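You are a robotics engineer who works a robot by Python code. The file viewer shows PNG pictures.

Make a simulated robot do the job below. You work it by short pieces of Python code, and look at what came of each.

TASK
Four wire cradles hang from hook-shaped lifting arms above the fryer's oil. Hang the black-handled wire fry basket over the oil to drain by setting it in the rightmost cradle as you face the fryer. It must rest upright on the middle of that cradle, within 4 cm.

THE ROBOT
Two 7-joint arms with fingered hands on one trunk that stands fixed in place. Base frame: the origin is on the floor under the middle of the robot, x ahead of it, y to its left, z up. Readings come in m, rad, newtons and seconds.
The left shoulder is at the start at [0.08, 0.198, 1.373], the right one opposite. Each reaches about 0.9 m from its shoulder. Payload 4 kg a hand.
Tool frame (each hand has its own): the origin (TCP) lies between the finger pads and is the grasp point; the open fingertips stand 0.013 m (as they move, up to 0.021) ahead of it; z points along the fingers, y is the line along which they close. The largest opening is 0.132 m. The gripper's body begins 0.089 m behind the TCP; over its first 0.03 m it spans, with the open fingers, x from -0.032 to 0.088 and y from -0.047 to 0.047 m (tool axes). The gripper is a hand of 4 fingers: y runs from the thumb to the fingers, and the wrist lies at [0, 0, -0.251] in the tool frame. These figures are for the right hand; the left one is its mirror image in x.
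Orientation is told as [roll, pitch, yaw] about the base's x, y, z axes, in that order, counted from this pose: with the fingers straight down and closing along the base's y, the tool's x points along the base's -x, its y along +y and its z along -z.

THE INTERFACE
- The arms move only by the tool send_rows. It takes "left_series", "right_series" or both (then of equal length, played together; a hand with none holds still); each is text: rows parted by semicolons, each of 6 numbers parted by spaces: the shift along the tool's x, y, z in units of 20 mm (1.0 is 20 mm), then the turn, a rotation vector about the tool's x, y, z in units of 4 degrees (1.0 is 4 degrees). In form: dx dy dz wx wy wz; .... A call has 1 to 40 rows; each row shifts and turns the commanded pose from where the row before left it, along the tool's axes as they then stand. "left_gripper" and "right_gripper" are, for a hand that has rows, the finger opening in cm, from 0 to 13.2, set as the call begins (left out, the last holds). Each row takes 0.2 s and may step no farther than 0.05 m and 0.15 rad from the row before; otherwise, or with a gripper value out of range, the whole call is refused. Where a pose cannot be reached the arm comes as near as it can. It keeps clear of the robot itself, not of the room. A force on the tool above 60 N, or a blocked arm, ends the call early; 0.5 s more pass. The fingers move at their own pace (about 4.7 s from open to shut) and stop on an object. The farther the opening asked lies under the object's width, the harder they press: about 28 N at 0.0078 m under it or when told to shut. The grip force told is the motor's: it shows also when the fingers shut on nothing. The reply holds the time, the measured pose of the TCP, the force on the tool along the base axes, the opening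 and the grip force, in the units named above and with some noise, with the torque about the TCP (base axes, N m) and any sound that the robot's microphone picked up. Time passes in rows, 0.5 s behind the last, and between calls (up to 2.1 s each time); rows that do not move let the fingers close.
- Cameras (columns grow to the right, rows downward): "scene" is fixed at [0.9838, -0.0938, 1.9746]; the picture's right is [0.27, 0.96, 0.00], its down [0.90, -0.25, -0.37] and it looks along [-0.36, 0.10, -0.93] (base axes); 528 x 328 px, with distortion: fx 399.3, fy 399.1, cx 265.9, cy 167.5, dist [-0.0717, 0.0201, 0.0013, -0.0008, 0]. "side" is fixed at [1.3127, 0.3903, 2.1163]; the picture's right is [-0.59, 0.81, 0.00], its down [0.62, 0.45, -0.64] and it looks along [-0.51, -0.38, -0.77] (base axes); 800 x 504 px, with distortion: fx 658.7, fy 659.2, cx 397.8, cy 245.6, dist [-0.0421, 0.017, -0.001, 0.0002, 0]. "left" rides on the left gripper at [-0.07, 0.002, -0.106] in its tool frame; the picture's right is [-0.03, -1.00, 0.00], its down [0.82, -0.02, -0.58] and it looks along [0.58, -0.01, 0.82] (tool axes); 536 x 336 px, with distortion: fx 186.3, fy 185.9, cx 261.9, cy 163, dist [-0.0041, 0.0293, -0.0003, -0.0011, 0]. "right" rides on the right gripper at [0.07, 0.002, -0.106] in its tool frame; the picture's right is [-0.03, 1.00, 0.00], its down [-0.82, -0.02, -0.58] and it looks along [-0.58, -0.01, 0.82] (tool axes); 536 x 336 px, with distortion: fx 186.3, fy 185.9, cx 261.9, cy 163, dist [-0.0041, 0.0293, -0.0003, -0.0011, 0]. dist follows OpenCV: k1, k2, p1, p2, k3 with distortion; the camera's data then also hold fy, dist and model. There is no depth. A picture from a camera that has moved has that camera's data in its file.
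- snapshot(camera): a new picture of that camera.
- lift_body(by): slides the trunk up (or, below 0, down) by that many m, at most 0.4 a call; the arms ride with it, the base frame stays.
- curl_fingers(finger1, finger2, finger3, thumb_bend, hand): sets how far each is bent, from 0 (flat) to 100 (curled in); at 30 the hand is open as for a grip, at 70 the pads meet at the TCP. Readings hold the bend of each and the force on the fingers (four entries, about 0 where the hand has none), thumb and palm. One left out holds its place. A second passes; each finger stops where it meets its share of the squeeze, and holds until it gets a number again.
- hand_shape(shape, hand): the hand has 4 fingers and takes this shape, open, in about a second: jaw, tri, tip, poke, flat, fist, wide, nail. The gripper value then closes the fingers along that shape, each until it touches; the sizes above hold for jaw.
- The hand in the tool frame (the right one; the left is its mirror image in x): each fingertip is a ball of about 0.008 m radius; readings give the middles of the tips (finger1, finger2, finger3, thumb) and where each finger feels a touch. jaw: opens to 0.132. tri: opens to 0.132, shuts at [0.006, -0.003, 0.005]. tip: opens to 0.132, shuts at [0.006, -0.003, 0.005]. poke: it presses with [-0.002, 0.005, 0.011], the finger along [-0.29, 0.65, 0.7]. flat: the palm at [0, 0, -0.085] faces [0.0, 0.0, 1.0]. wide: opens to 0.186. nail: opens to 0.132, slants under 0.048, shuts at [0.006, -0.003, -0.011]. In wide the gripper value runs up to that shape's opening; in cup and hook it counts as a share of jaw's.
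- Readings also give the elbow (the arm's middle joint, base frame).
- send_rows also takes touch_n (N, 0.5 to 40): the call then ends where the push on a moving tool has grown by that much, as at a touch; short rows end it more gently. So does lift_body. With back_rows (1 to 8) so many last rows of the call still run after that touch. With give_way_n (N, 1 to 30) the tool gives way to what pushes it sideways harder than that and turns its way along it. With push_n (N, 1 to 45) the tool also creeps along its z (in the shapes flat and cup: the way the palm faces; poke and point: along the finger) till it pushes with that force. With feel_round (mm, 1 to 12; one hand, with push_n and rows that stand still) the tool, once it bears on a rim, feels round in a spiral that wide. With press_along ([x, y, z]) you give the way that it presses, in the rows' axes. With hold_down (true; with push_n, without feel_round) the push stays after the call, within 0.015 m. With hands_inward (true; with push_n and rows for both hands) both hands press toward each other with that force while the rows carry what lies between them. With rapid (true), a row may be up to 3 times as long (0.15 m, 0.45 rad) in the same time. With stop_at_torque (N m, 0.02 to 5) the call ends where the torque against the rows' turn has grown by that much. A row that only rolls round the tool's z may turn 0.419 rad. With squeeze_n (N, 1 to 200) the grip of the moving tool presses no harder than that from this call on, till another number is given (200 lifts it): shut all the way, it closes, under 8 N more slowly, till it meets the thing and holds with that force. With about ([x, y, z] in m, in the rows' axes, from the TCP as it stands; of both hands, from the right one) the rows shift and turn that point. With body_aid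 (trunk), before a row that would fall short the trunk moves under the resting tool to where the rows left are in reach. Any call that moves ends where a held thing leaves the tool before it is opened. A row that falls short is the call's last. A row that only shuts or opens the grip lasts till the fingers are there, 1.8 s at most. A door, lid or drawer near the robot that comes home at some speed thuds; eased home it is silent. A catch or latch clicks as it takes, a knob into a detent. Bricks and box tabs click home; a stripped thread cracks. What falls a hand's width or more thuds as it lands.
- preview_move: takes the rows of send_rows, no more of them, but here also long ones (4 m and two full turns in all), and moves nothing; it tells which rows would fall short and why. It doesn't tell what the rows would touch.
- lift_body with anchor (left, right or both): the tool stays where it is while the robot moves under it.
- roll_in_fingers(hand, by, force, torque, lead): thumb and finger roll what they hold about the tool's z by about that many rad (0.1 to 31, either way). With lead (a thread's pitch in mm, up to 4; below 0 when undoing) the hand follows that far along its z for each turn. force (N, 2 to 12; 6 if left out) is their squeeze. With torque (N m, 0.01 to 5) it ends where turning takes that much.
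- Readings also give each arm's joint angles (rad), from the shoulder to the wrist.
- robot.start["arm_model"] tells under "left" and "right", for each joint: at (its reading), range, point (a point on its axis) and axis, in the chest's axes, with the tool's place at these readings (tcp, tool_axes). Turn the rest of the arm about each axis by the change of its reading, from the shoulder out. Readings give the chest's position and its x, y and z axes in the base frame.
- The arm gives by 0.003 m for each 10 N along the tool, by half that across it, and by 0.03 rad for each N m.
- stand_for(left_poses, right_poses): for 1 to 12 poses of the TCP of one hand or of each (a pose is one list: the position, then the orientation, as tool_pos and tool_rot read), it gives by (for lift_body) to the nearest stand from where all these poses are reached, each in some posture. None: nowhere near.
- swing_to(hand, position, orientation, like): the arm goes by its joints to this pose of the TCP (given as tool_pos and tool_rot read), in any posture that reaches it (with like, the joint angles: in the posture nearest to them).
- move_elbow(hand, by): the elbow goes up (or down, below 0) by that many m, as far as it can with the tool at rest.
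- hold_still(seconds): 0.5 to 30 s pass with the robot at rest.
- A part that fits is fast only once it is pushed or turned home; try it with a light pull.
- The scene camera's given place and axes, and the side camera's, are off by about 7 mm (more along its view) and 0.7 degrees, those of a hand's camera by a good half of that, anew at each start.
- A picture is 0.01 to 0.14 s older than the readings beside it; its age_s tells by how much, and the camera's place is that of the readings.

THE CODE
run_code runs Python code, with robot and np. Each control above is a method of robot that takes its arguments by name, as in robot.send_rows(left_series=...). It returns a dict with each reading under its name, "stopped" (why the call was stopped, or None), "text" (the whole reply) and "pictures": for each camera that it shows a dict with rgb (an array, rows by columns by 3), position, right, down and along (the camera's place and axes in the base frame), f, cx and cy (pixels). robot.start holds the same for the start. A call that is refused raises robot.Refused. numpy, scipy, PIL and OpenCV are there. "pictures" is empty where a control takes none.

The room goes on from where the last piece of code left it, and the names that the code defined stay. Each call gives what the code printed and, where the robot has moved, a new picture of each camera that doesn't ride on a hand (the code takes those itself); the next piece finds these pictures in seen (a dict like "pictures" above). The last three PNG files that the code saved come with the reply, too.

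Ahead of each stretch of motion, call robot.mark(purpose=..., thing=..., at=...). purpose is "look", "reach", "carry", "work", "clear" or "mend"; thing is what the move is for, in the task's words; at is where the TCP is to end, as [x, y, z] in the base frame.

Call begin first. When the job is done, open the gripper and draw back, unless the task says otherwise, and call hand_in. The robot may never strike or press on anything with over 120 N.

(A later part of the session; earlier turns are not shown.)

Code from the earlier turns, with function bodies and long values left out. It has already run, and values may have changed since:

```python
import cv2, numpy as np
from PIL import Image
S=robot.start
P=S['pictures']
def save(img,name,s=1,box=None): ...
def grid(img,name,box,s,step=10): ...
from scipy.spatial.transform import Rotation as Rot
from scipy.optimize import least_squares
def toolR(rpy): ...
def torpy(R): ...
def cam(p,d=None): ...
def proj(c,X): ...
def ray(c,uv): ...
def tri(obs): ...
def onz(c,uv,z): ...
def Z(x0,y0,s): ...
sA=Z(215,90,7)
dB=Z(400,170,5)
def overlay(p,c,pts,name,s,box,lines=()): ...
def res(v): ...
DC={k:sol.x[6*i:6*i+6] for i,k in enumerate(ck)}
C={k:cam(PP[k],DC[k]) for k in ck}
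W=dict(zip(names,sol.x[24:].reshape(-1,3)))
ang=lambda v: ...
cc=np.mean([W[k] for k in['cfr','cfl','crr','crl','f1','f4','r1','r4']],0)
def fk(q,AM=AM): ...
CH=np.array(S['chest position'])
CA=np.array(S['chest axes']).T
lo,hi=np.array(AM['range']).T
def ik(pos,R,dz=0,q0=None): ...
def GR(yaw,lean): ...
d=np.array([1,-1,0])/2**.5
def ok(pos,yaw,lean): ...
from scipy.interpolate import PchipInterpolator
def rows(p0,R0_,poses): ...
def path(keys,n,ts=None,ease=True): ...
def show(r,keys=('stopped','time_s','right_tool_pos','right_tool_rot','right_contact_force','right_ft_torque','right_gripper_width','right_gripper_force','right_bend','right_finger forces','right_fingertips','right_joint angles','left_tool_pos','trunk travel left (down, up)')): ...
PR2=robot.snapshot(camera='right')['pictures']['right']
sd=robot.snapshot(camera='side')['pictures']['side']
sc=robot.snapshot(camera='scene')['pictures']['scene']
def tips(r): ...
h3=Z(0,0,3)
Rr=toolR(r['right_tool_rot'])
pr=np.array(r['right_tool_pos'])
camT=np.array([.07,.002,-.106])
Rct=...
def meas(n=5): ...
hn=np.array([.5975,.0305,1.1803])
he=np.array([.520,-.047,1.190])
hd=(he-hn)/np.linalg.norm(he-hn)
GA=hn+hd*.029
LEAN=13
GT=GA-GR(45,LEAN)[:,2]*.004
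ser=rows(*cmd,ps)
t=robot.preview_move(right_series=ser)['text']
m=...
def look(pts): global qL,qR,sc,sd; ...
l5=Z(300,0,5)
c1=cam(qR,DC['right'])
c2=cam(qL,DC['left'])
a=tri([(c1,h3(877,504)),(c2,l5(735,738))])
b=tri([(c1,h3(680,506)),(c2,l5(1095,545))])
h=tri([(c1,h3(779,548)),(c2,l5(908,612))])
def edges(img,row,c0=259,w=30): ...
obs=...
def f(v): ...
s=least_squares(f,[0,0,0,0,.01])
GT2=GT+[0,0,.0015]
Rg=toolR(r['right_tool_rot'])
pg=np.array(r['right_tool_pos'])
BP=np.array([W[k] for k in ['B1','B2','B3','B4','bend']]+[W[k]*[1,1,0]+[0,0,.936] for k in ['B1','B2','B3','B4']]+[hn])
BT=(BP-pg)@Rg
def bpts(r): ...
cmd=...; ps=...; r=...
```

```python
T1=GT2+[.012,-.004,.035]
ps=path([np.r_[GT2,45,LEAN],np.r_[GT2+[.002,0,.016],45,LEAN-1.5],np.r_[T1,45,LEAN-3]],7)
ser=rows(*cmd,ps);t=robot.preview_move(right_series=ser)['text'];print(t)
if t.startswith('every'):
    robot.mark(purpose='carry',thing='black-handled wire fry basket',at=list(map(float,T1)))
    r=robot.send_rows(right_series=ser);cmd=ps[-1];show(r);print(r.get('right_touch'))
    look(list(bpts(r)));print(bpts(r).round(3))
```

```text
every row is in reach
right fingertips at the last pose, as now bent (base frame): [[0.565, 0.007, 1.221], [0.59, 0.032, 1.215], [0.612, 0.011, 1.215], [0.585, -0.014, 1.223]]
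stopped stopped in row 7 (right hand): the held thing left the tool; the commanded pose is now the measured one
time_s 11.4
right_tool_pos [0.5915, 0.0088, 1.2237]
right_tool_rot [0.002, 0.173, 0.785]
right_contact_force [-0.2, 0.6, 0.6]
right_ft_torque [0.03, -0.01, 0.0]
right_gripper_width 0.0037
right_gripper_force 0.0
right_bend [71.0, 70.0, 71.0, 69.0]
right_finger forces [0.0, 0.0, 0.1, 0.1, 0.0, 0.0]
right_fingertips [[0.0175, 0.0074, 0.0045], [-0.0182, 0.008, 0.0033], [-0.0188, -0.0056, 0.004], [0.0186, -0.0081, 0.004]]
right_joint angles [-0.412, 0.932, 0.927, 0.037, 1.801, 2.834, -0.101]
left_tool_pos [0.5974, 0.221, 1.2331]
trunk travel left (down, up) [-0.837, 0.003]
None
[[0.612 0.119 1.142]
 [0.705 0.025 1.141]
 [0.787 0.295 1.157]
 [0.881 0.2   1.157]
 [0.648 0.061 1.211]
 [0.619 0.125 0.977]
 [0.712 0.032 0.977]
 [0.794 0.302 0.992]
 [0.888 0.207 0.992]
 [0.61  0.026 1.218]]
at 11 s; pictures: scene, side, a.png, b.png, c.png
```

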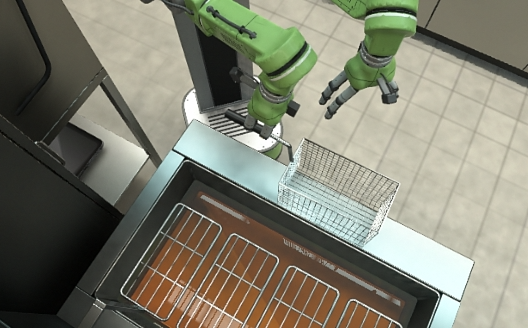

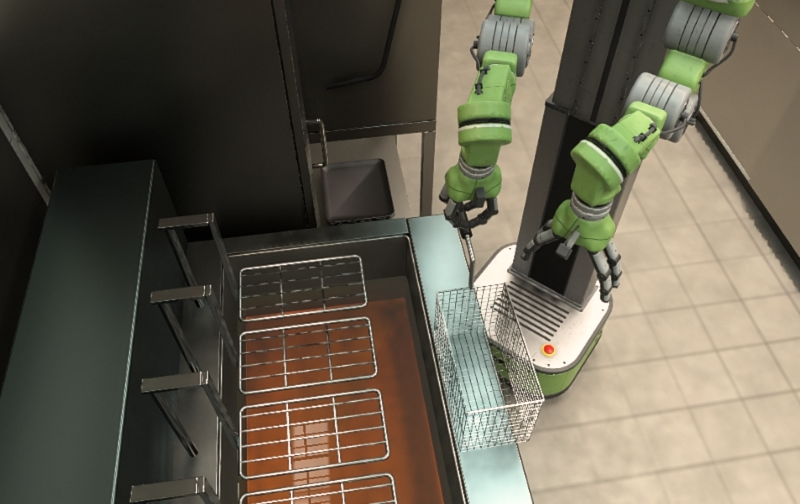

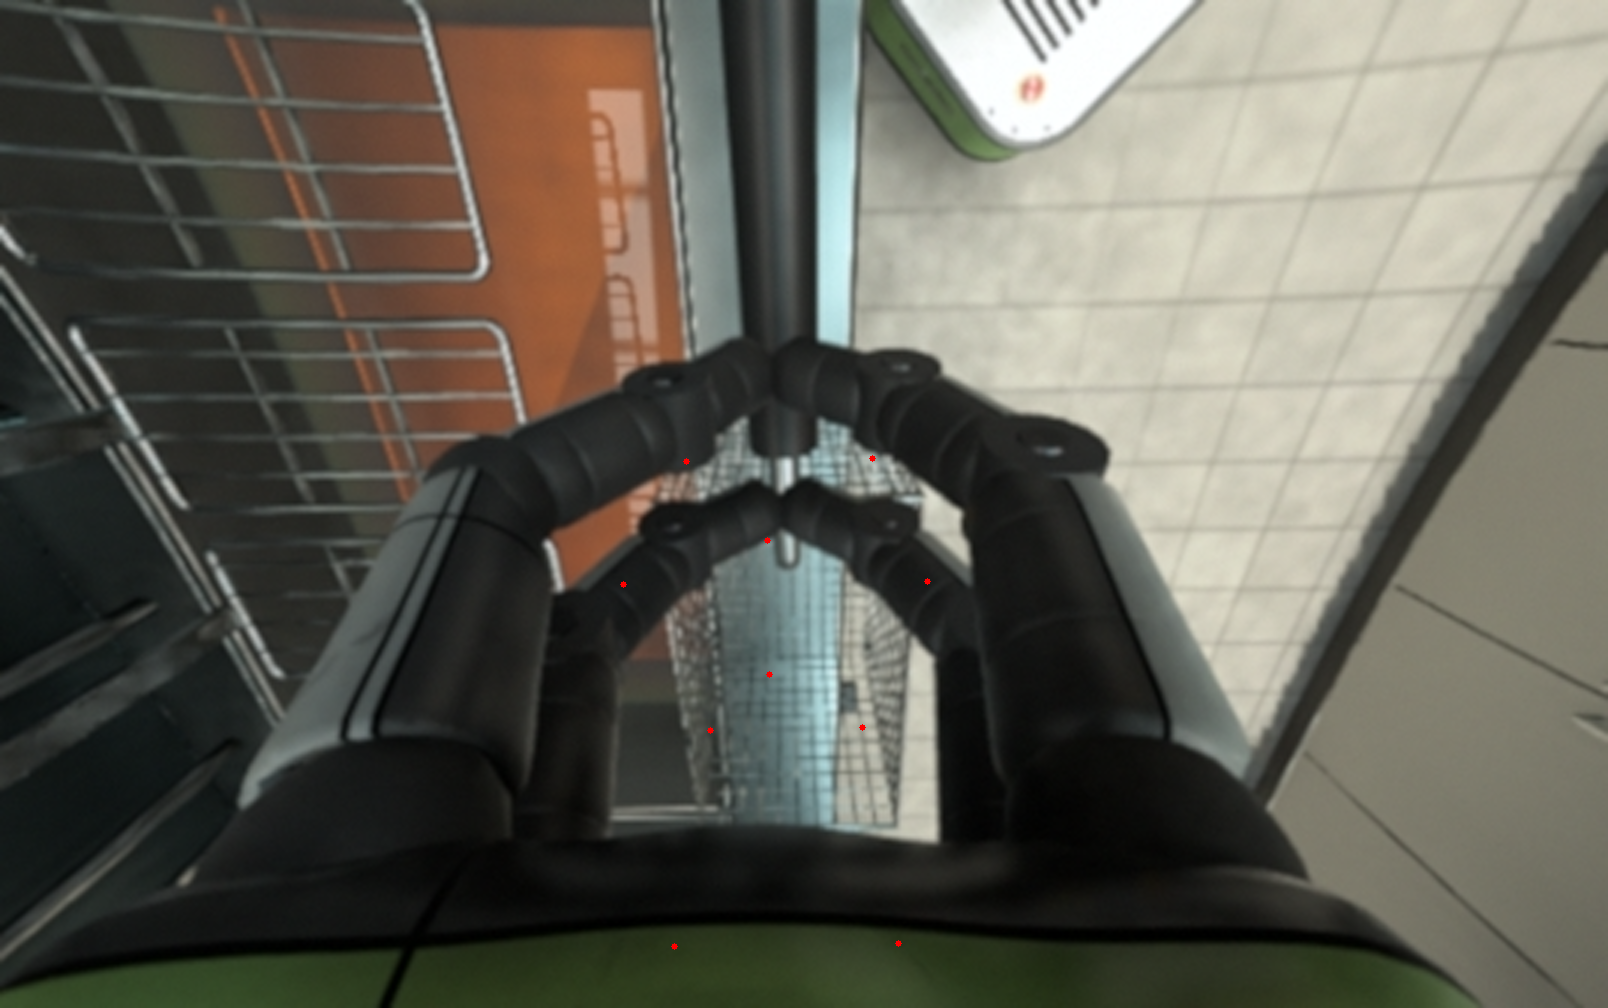

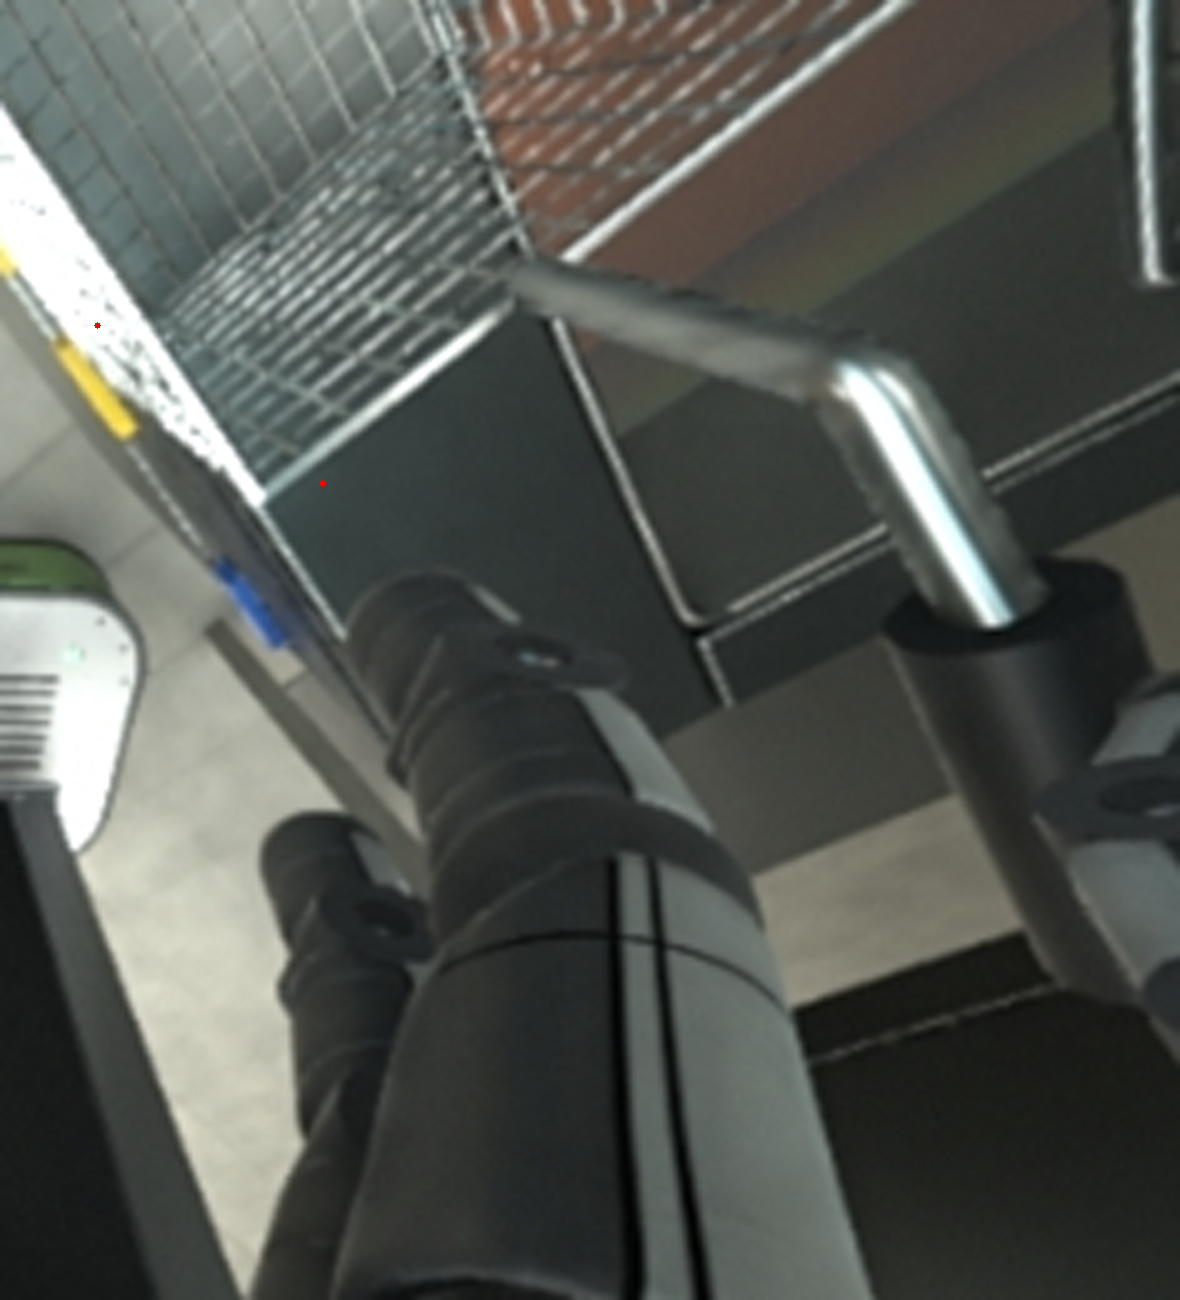

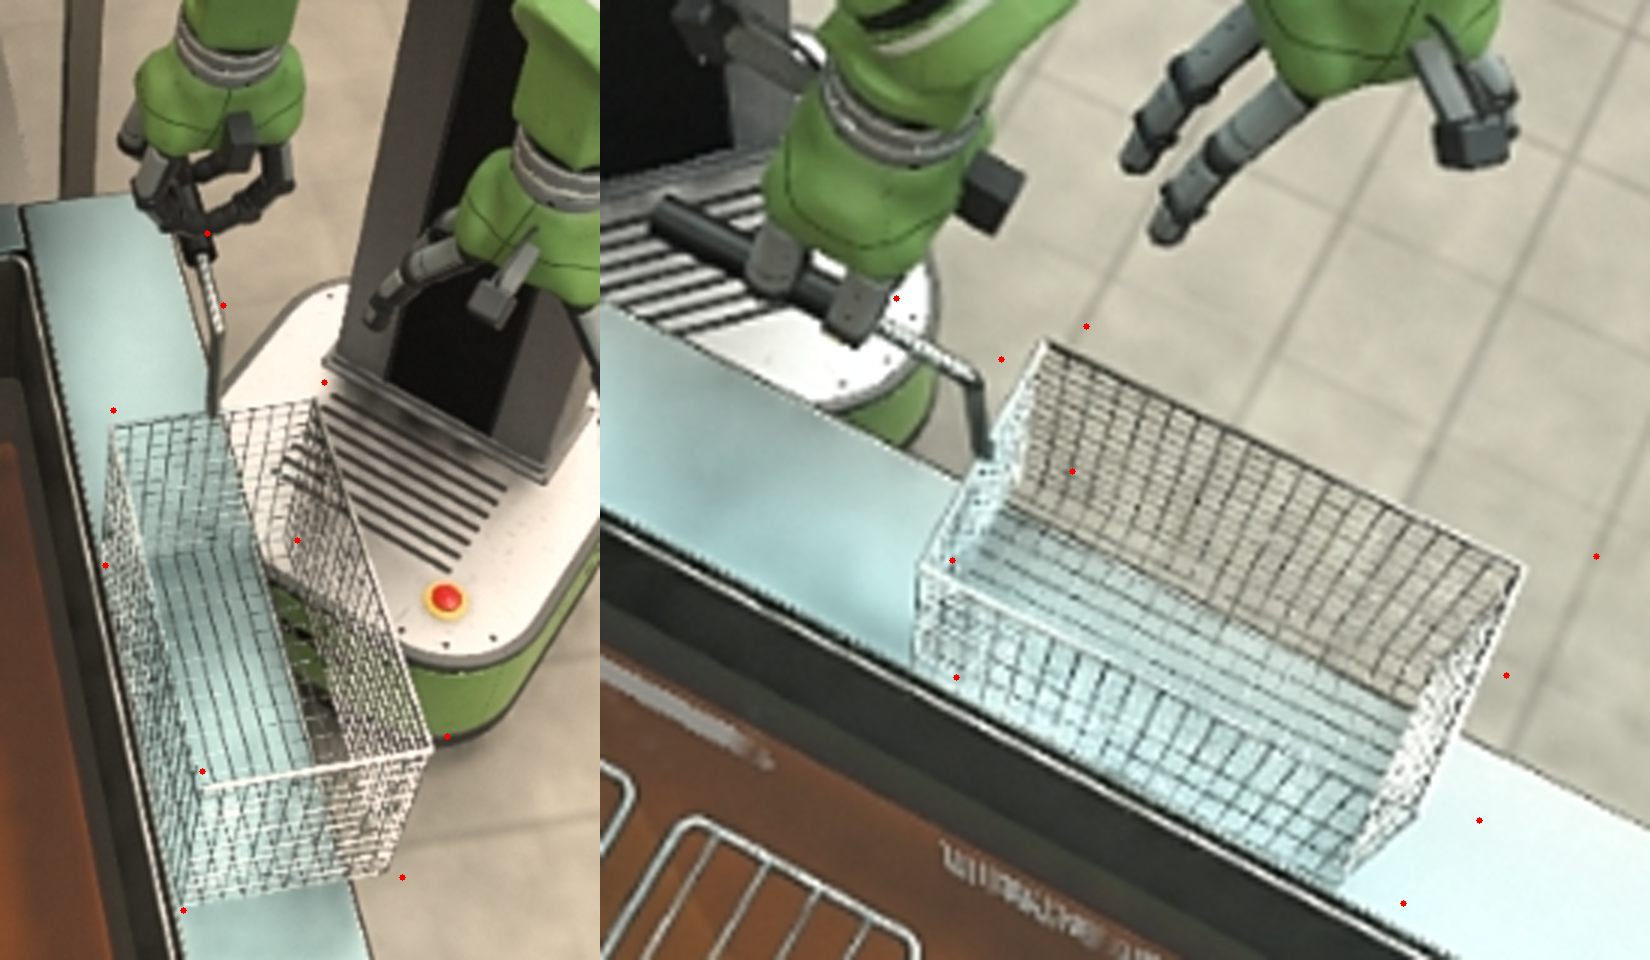

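```python
print(r['text'])
c1=cam(qR,DC['right']);c2=cam(qL,DC['left'])
print('hnear',tri([(c1,h3(783,443)),(c2,l5(1003,605))]),'bend',tri([(c1,h3(787,560)),(c2,l5(865,372))]))
# extra box on the hand
X=tri([(C['side'],(483.7,177.5)),(C['scene'],(280.8,92.5))]);print('box',Rr.T@(X-pr))
print('rod r',np.linalg.norm(ray(c2,l5(868,500))-ray(c2,l5(968,462)))*np.linalg.norm(c2['t']-[.615,.04,1.175])/2)
save(sd['rgb'],'a.png',5,(400,170,600,470));save(sc['rgb'],'b.png',7,(215,90,425,260))
g=(255*(qL['rgb']/255.)**.55).astype(np.uint8);save(g,'c.png',5,(300,0,536,260))
```

```text
time_s: 11.4
left_tool_pos: [0.5974, 0.221, 1.2331]
left_tool_rot: [0.0, 0.001, 0.001]
left_contact_force: [-0.5, -0.7, -0.3]
left_ft_torque: [0.0, -0.03, -0.02]
left_gripper_width: 0.1321
left_gripper_force: 0.0
left_shape: jaw
left_bend: [30.0, 30.0, 30.0, 30.0]
left_finger forces: [0.0, 0.1, 0.0, 0.0, 0.0, 0.0]
left_fingertips: [[-0.0175, 0.0743, 0.0051], [0.0182, 0.0734, 0.0043], [0.0188, -0.0739, 0.0048], [-0.018, -0.0746, 0.005]]
left_joint angles: [0.042, 0.534, 1.471, 0.017, 1.969, 2.726, -2.786]
left_elbow: [0.3033, 0.2083, 1.3856]
right_tool_pos: [0.5915, 0.0088, 1.2237]
right_tool_rot: [0.002, 0.173, 0.785]
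right_contact_force: [-0.2, 0.6, 0.6]
right_ft_torque: [0.03, -0.01, 0.0]
right_gripper_width: 0.0037
right_gripper_force: 0.0
right_shape: jaw
right_bend: [71.0, 70.0, 71.0, 69.0]
right_finger forces: [0.0, 0.0, 0.1, 0.1, 0.0, 0.0]
right_fingertips: [[0.0175, 0.0074, 0.0045], [-0.0182, 0.008, 0.0033], [-0.0188, -0.0056, 0.004], [0.0186, -0.0081, 0.004]]
right_joint angles: [-0.412, 0.932, 0.927, 0.037, 1.801, 2.834, -0.101]
right_elbow: [0.344, -0.0835, 1.4132]
right joints allow a turn about the tool's z of: [3.142, -2.793]
trunk travel left (down, up): [-0.837, 0.003]
chest position: [0.0058, 0.0022, 1.4271]
chest axes: [[1.0, -0.0001, -0.0038], [0.0001, 1.0, -0.001], [0.0038, 0.001, 1.0]]
stopped in row 7 (right hand): the held thing left the tool; the commanded pose is now the measured one
hnear [0.59974413 0.01926528 1.17971852] bend [0.63481586 0.05491986 1.16893204]
box [-0.04470503 -0.00184523 -0.12088912]
rod r 0.0047988971017449
at 11 s; pictures: a.png, b.png, c.png
```

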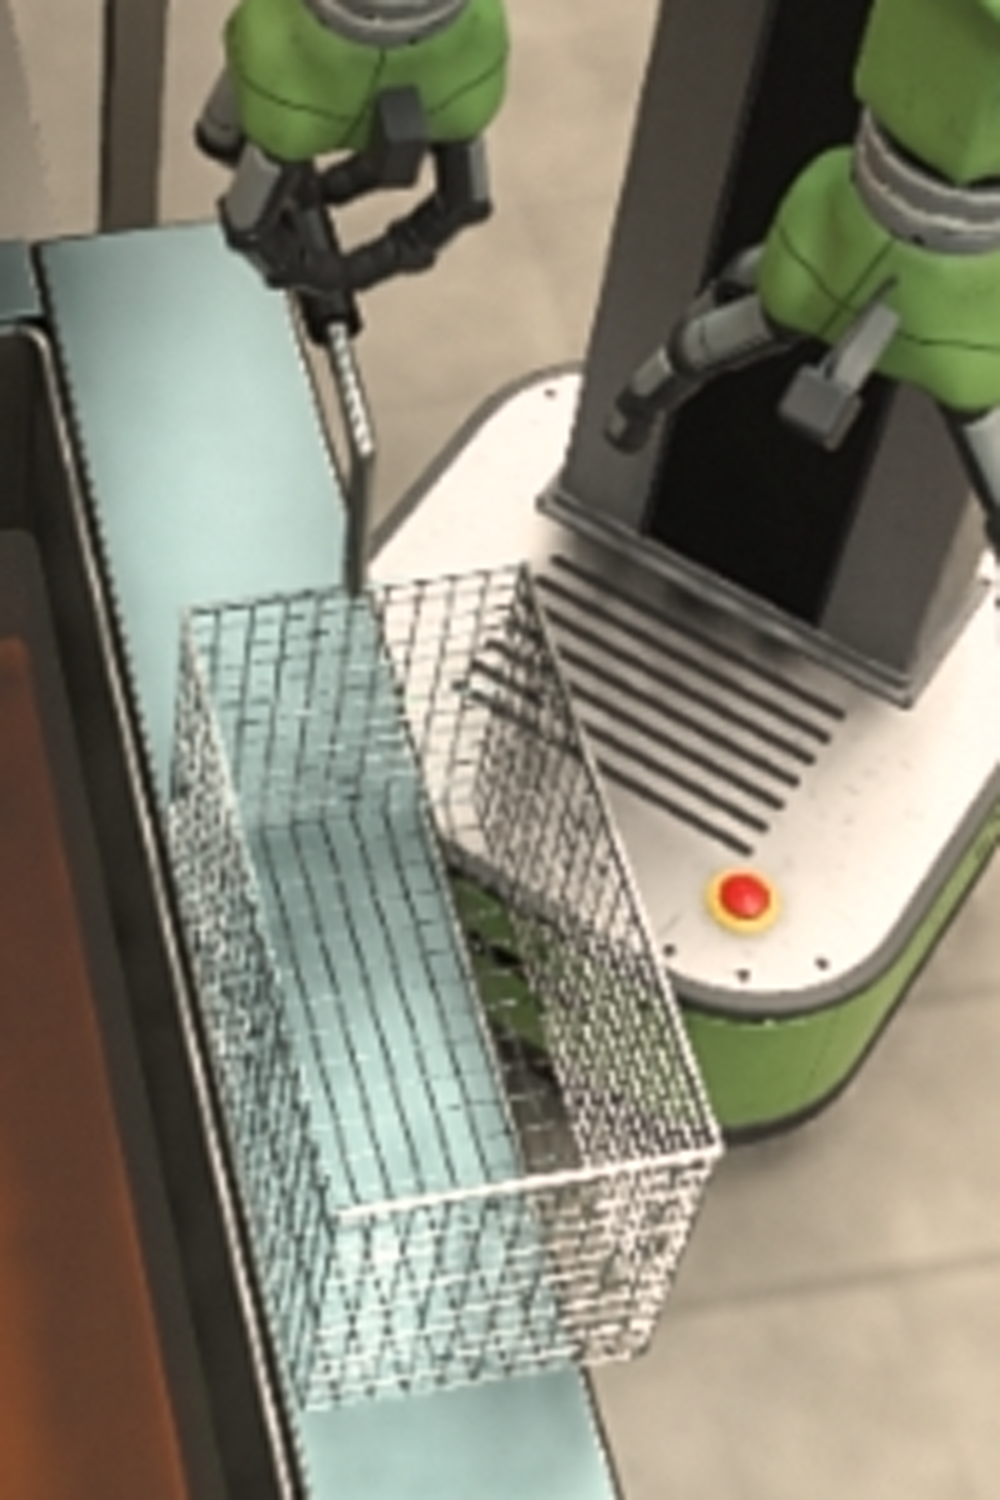

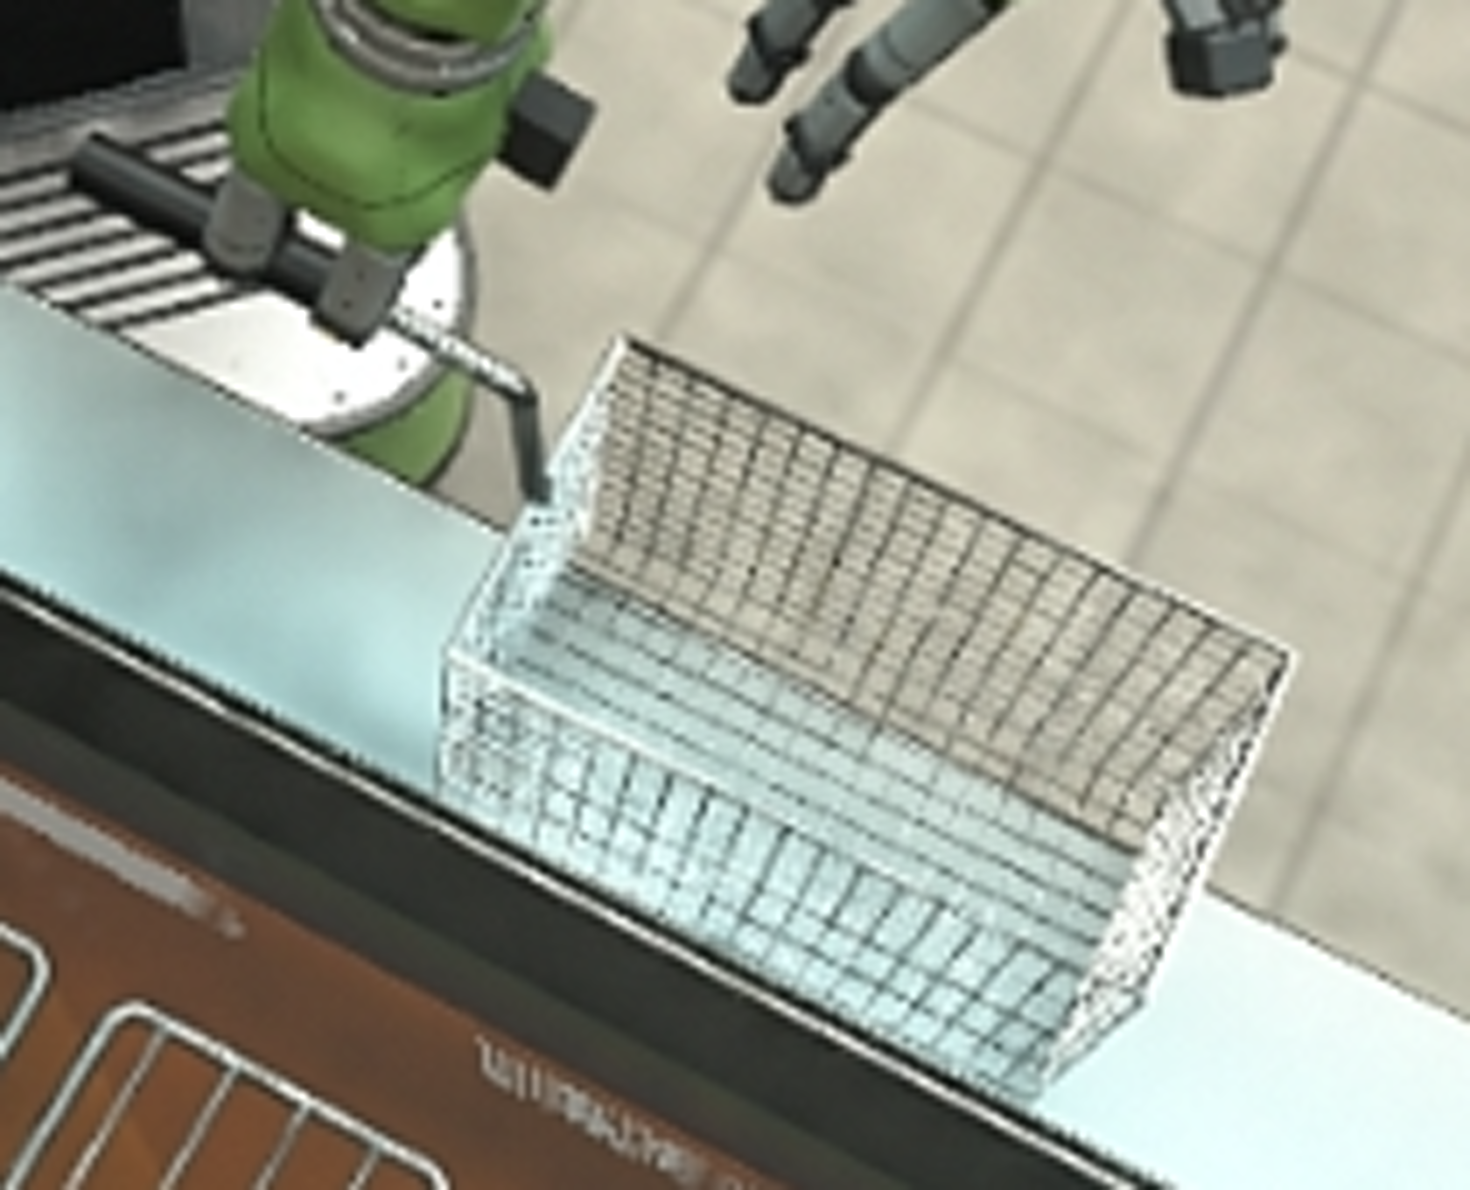

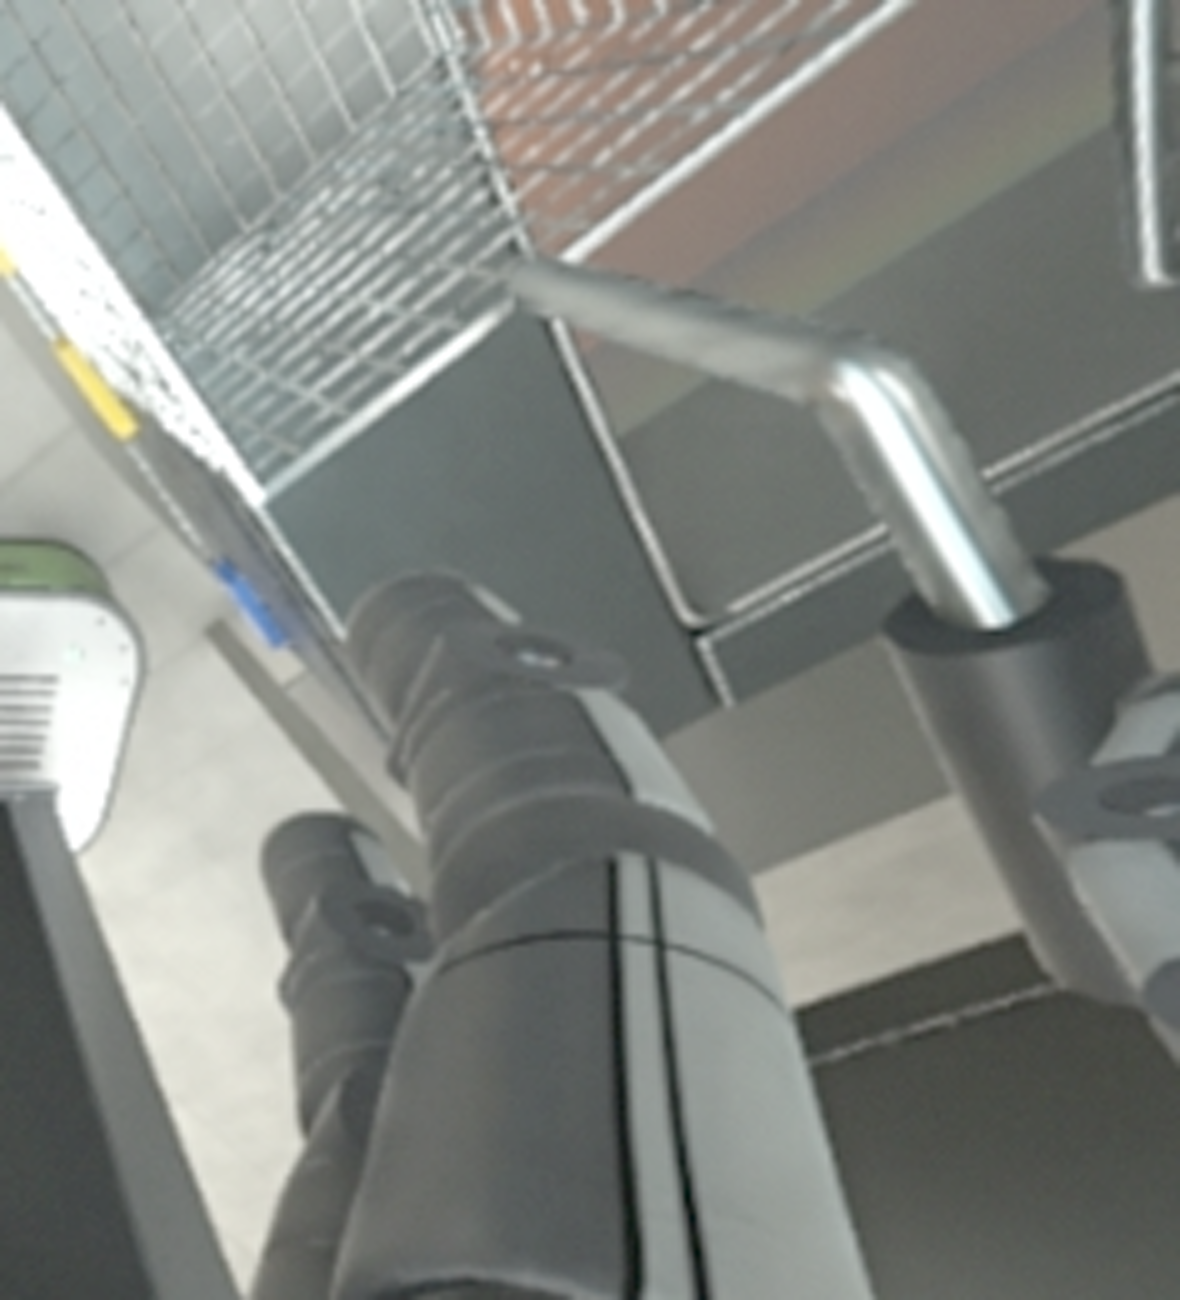

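```python
X=tri([(C['side'],dB(818,405)),(C['scene'],sA(1222,55))]);print('left cam box',toolR(r['left_tool_rot']).T@(X-r['left_tool_pos']))
B=dict(B1=(sA(622,337),dB(526,565)),B2=(sA(446,652),dB(187,609)),B3=(sA(1295,657),dB(720,1148)),B4=(sA(1145,1002),dB(335,1213)))
W2={k:tri([(C['scene'],a_),(C['side'],b_)]) for k,(a_,b_) in B.items()}
for k in W2: print(k,W2[k].round(4),(W2[k]-W[k]).round(4))
YAW=ang(W2['B3']+W2['B4']-W2['B1']-W2['B2']);print(YAW)
hn2=np.array([.5997,.0190,1.1800]);bc2=np.mean(list(W2.values()),0);print(ang(bc2-hn2),np.linalg.norm((bc2-hn2)[:2]))
YAW=45.6
uu=np.array([np.cos(np.radians(YAW)),np.sin(np.radians(YAW)),0]);sl=np.radians(5.5)
av=uu*np.cos(sl)-np.array([0,0,np.sin(sl)]);nv=uu*np.sin(sl)+np.array([0,0,np.cos(sl)])
HT=np.array([.018,0,.005])
def hpath(keys,n,ts=None,ease=True): return [(p_-R_@HT,R_) for p_,R_ in path(keys,n,ts,ease)]
cmd=(np.array(r['right_tool_pos']),toolR(r['right_tool_rot']))
H0=cmd[0]+cmd[1]@HT;H1=hn2-.007*av-.0185*nv;L1=-(90-29-5.5)
print(H0,H1,L1)
psA=hpath([np.r_[H0,45,10],np.r_[H1[:2]-uu[:2]*.02,1.205,45.3,-28],np.r_[H1,YAW,L1]],15,ts=[0,.55,1])
he2=hn2-.11*av
for p_,R_ in psA: print((R_.T@(he2-p_)).round(3),(p_+R_@HT).round(3))
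Lh=(bc2-H1)@uu;HE=cc-d*Lh;HE[2]=H1[2]+.018;print(Lh,HE)
psB=hpath([np.r_[H1,YAW,L1],np.r_[H1+[0,0,.06],YAW,-66]],5)+hpath([np.r_[H1+[0,0,.06],YAW,-66],np.r_[HE+[0,0,.04],-45,-66]],16)+hpath([np.r_[HE+[0,0,.04],-45,-66],np.r_[HE,-45,-66]],3)
print(robot.preview_move(right_series=rows(*cmd,psA+psB))['text'])
```

```text
left cam box [-0.07908815 -0.00029544 -0.12682914]
B1 [0.5929 0.108  1.096 ] [-0.0024 -0.0121 -0.0052]
B2 [0.6885 0.0153 1.0982] [ 0.     -0.0114 -0.0017]
B3 [0.7695 0.2864 1.1025] [-0.001  -0.0108  0.0015]
B4 [0.8643 0.1945 1.1012] [-0.0004 -0.0083  0.0008]
45.41983339469893
45.642063861936755 0.18468567011171313
[ 0.57834117 -0.00433422  1.22187314] [0.5935843  0.01275485 1.16225609] -55.5
[0.091 0.    0.046] [ 0.578 -0.004  1.222]
[0.094 0.    0.04 ] [ 0.578 -0.004  1.221]
[0.097 0.    0.033] [ 0.578 -0.004  1.22 ]
[0.099 0.    0.025] [ 0.579 -0.004  1.218]
[0.1   0.    0.015] [ 0.579 -0.003  1.216]
[ 0.1   -0.     0.004] [ 0.579 -0.003  1.213]
[ 0.099 -0.    -0.008] [ 0.579 -0.002  1.209]
[ 0.096 -0.    -0.019] [ 0.58  -0.002  1.205]
[ 0.093 -0.001 -0.031] [ 0.58  -0.     1.201]
[ 0.087 -0.001 -0.044] [5.820e-01 1.000e-03 1.195e+00]
[ 0.081 -0.    -0.057] [0.584 0.004 1.188]
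[ 0.074 -0.    -0.069] [0.587 0.006 1.18 ]
[ 0.066 -0.    -0.079] [0.59  0.009 1.173]
[ 0.058 -0.    -0.088] [0.592 0.011 1.167]
[ 0.052 -0.    -0.094] [0.594 0.013 1.162]
0.19342654015092595 [ 0.62137374 -0.15245659  1.18025609]
right hand would fall short: row 13, 14, 15, 16, 17, 18, 19 (row 13: joint 5 at its end (1 is at the shoulder); short by 0.004 m and 0.035 rad; another posture of the arm reaches the last pose; with body_aid the robot looks for a place from which the rows are in reach)
right fingertips at the last pose, as now bent (base frame): [[0.625, -0.147, 1.18], [0.636, -0.157, 1.213], [0.626, -0.167, 1.213], [0.615, -0.158, 1.18]]
at 11 s; pictures: scene, side
```

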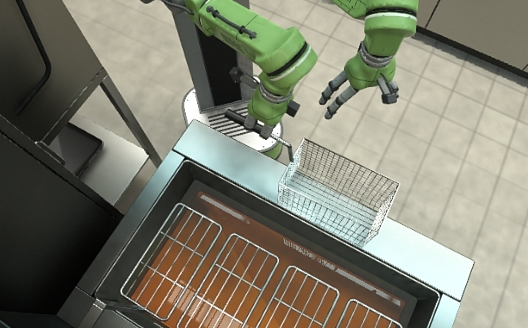

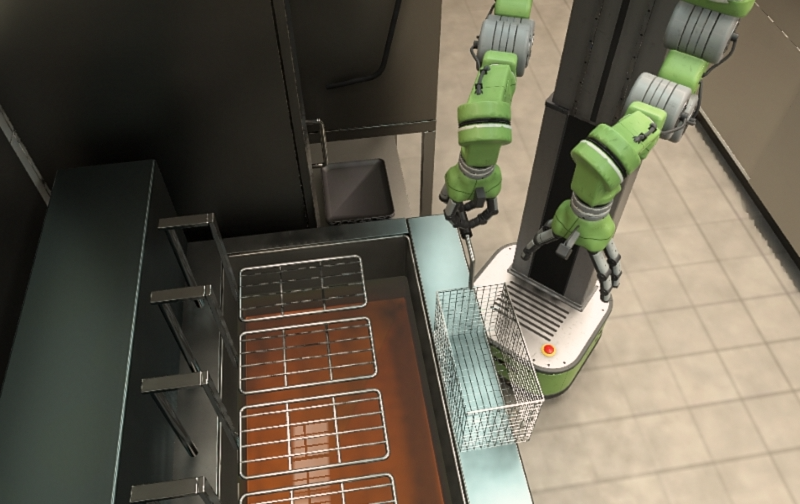

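```python
qn=np.array(r['right_joint angles'])
def ik2(pos,R,slope,dz=.055,q0=qn):
    lo2=lo.copy();hi2=hi.copy();hi2[4]=4
    q0=np.clip(q0,lo2+1e-3,hi2-1e-3)
    def f(q):
        p,Rr,_=fk(q)
        return np.r_[(CH+[0,0,dz]+CA@p-pos)*10,Rot.from_matrix(CA@Rr@R.T).as_rotvec(),.03*(q[1:4].sum()-np.pi/2-np.radians(slope))]
    s=least_squares(f,q0,bounds=(lo2,hi2));return s.x.round(2),round(np.degrees(s.x[1:4].sum())-90),np.abs(f(s.x)[:6]).max().round(3)
for nm,H,yaw,lean in [('pick',H1,YAW,-55),('load',H1,YAW,-66),('lift',H1+[0,0,.06],YAW,-66),('place',HE,-45,-66)]:
    R_=GR(yaw,lean)
    for sp in [0,15,30,45,60]: print(nm,sp,ik2(H-R_@HT,R_,sp))
```

```text
pick 0 (array([-0.18, -0.53,  1.66,  0.82,  3.3 ,  1.36,  0.56]), 22, np.float64(0.0))
pick 15 (array([-0.18, -0.53,  1.66,  0.82,  3.3 ,  1.36,  0.56]), 22, np.float64(0.0))
pick 30 (array([-0.18, -0.36,  1.31,  1.15,  3.22,  1.51,  0.58]), 30, np.float64(0.0))
pick 45 (array([-0.18,  0.15,  0.37,  1.84,  3.07,  1.82,  0.58]), 45, np.float64(0.0))
pick 60 (array([-0.18,  0.45, -0.21,  2.16,  3.04,  1.87,  0.57]), 48, np.float64(0.0))
load 0 (array([-0.14, -0.68,  1.66,  0.87,  3.6 ,  1.11,  0.46]), 16, np.float64(0.0))
load 15 (array([-0.14, -0.68,  1.66,  0.87,  3.6 ,  1.11,  0.46]), 16, np.float64(0.0))
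load 30 (array([-0.14, -0.35,  1.02,  1.42,  3.43,  1.34,  0.57]), 30, np.float64(0.0))
load 45 (array([-0.14,  0.32, -0.21,  2.19,  3.31,  1.55,  0.62]), 42, np.float64(0.0))
load 60 (array([-0.14,  0.32, -0.21,  2.19,  3.31,  1.55,  0.62]), 42, np.float64(0.0))
lift 0 (array([-0.14, -0.6 ,  1.66,  0.98,  3.47,  1.28,  0.55]), 27, np.float64(0.0))
lift 15 (array([-0.14, -0.6 ,  1.66,  0.98,  3.47,  1.28,  0.55]), 27, np.float64(0.0))
lift 30 (array([-0.14, -0.53,  1.52,  1.1 ,  3.43,  1.34,  0.57]), 30, np.float64(0.0))
lift 45 (array([-0.14, -0.1 ,  0.77,  1.68,  3.27,  1.61,  0.63]), 45, np.float64(0.0))
lift 60 (array([-0.14,  0.44, -0.21,  2.26,  3.2 ,  1.76,  0.65]), 53, np.float64(0.0))
place 0 (array([-0.5 , -0.27,  1.66,  0.4 ,  1.54,  1.68,  2.32]), 12, np.float64(0.0))
place 15 (array([-0.5 , -0.26,  1.56,  0.53,  1.53,  1.71,  2.26]), 15, np.float64(0.0))
place 30 (array([-0.5 , -0.01,  0.88,  1.23,  1.47,  1.88,  1.95]), 30, np.float64(0.0))
place 45 (array([-0.5 ,  0.54, -0.21,  1.93,  1.42,  1.99,  1.75]), 39, np.float64(0.0))
place 60 (array([-0.5 ,  0.54, -0.21,  1.93,  1.42,  1.99,  1.75]), 39, np.float64(0.0))
at 11 s; pictures: none, as the robot has not moved
```

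```python
HF=np.array([-.018,0,.005])
def GR3(yaw,lean,roll):
    Rz=Rot.from_euler('z',np.radians(yaw)).as_matrix()
    ax=np.array([np.cos(sl),0,-np.sin(sl)])
    return Rz@Rot.from_rotvec(-ax*np.radians(roll)).as_matrix()@GR(0,lean)
def fpath(keys,n,ts=None,ease=True):
    keys=np.array(keys,float);ts=np.linspace(0,1,len(keys)) if ts is None else ts
    f=PchipInterpolator(ts,keys);s=np.arange(1,n+1)/n
    if ease: s=.5*s+.5*(3*s**2-2*s**3)
    return [(k[:3]-GR3(*k[3:])@HF,GR3(*k[3:])) for k in f(s)]
print(GR3(45,-45,10)[:,2])
F0=cmd[0]+cmd[1]@HF;F1=hn2+.011*av-.0135*nv
Lh=(bc2-F1)@uu;FE=cc-d*Lh;FE[2]=F1[2]+.018
for roll in [0,5,10,15]:
    for lean,up in [(-42,0),(-47,.01),(-51,.01),(-51,.05)]:
        R_=GR3(YAW,lean,roll);print(roll,lean,up,[ik2(F1+[0,0,up]-R_@HF,R_,sp)[0][4] for sp in (20,40,60)])
    psA=fpath([np.r_[F0,45,10,0],np.r_[F1[:2]-uu[:2]*.008,1.205,45.3,-20,roll*.6],np.r_[F1,YAW,-42,roll]],13,ts=[0,.55,1])
    psB=fpath([np.r_[F1,YAW,-42,roll],np.r_[F1+[0,0,.01],YAW,-49,roll],np.r_[F1+[0,0,.055],YAW,-52,roll]],8)+fpath([np.r_[F1+[0,0,.055],YAW,-52,roll],np.r_[FE+[0,0,.04],-45,-52,roll]],16)+fpath([np.r_[FE+[0,0,.04],-45,-52,roll],np.r_[FE,-45,-52,roll]],3)
    print(robot.preview_move(right_series=rows(*cmd,psA+psB))['text'].split('\n')[0])
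for p_,R_ in psA: print((R_.T@(he2-p_)).round(3),(R_.T@(hn2-p_)).round(3))
```

```text
[ 0.57875757  0.42255228 -0.69748781]
0 -42 0 [np.float64(3.05), np.float64(2.86), np.float64(2.75)]
0 -47 0.01 [np.float64(3.14), np.float64(2.96), np.float64(2.86)]
0 -51 0.01 [np.float64(3.24), np.float64(3.04), np.float64(2.97)]
0 -51 0.05 [np.float64(3.17), np.float64(3.04), np.float64(2.89)]
right hand would fall short: row 18 (row 18: joint 3, 5 at its end (1 is at the shoulder); short by 0.007 m and 0.035 rad; another posture of the arm reaches the last pose; with body_aid the robot looks for a place from which the rows are in reach)
5 -42 0 [np.float64(2.99), np.float64(2.81), np.float64(2.69)]
5 -47 0.01 [np.float64(3.09), np.float64(2.92), np.float64(2.81)]
5 -51 0.01 [np.float64(3.19), np.float64(3.0), np.float64(2.92)]
5 -51 0.05 [np.float64(3.12), np.float64(3.0), np.float64(2.84)]
every row is in reach
10 -42 0 [np.float64(2.94), np.float64(2.77), np.float64(2.64)]
10 -47 0.01 [np.float64(3.04), np.float64(2.87), np.float64(2.76)]
10 -51 0.01 [np.float64(3.14), np.float64(2.96), np.float64(2.88)]
10 -51 0.05 [np.float64(3.07), np.float64(2.96), np.float64(2.79)]
every row is in reach
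15 -42 0 [np.float64(2.88), np.float64(2.72), np.float64(2.6)]
15 -47 0.01 [np.float64(2.99), np.float64(2.83), np.float64(2.72)]
15 -51 0.01 [np.float64(3.1), np.float64(2.92), np.float64(2.83)]
15 -51 0.05 [np.float64(3.03), np.float64(2.92), np.float64(2.75)]
every row is in reach
[0.091 0.    0.044] [-0.019  0.002  0.041]
[0.092 0.001 0.037] [-0.018  0.002  0.04 ]
[0.094 0.001 0.028] [-0.015  0.002  0.039]
[0.095 0.002 0.017] [-0.013  0.003  0.037]
[0.095 0.003 0.006] [-0.011  0.003  0.035]
[ 0.094  0.003 -0.007] [-0.009  0.004  0.031]
[ 0.091  0.003 -0.019] [-0.008  0.004  0.028]
[ 0.087  0.003 -0.033] [-0.008  0.004  0.023]
[ 0.082  0.002 -0.047] [-0.008  0.003  0.015]
[ 0.075  0.001 -0.062] [-0.011  0.001  0.007]
[ 0.068 -0.001 -0.075] [-0.014 -0.    -0.001]
[ 0.06  -0.002 -0.085] [-0.017 -0.002 -0.007]
[ 0.054 -0.003 -0.093] [-0.02  -0.003 -0.012]
at 11 s; pictures: scene, side
```

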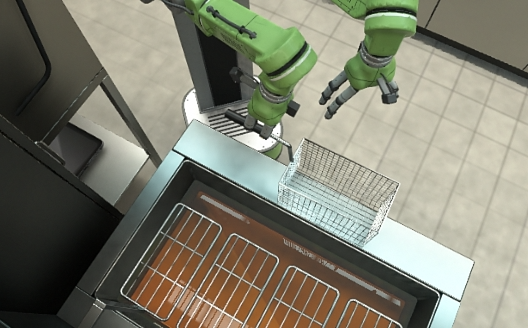

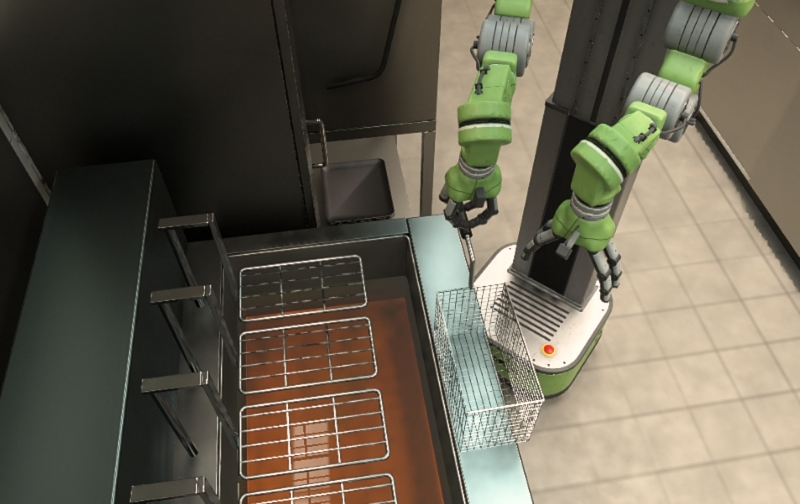

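```python
ROLL=3
F1=hn2+.0115*av-.0135*nv
psA=fpath([np.r_[F0,45,10,0],np.r_[F1[:2]-uu[:2]*.008,1.207,45.3,-19,ROLL*.6],np.r_[F1,YAW,-41,ROLL]],14,ts=[0,.55,1])
ser=rows(*cmd,psA);t=robot.preview_move(right_series=ser)['text'];print(t)
if t.startswith('every'):
    robot.mark(purpose='mend',thing='black-handled wire fry basket',at=list(map(float,psA[-1][0])))
    r=robot.send_rows(right_series=ser,right_gripper=4.0);cmd=psA[-1];show(r);print(cmd[0],torpy(cmd[1]))
    look(list(tips(r))+[hn2,he2]+list(W2.values()))
```

```text
every row is in reach
right fingertips at the last pose, as now bent (base frame): [[0.582, 0.01, 1.141], [0.6, 0.031, 1.165], [0.61, 0.021, 1.166], [0.593, 0.0, 1.142]]
stopped None
time_s 14.7
right_tool_pos [0.5933, 0.0122, 1.1586]
right_tool_rot [-0.072, -0.711, 0.846]
right_contact_force [0.7, 0.5, 0.0]
right_ft_torque [0.01, 0.01, -0.03]
right_gripper_width 0.0395
right_gripper_force 0.1
right_bend [58.0, 58.0, 58.0, 58.0]
right_finger forces [0.0, 0.0, 0.0, 0.0, 0.0, 0.1]
right_fingertips [[0.0171, 0.0282, 0.0053], [-0.018, 0.0282, 0.0048], [-0.0189, -0.0283, 0.005], [0.0178, -0.0284, 0.0051]]
right_joint angles [-0.25, -0.003, 0.836, 1.464, 2.791, 2.004, 0.464]
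left_tool_pos [0.5966, 0.2194, 1.2345]
trunk travel left (down, up) [-0.837, 0.003]
[0.59536432 0.01385334 1.15743753] [-0.06900283 -0.71427461  0.8461358 ]
at 15 s; pictures: scene, side, a.png, b.png, c.png
```

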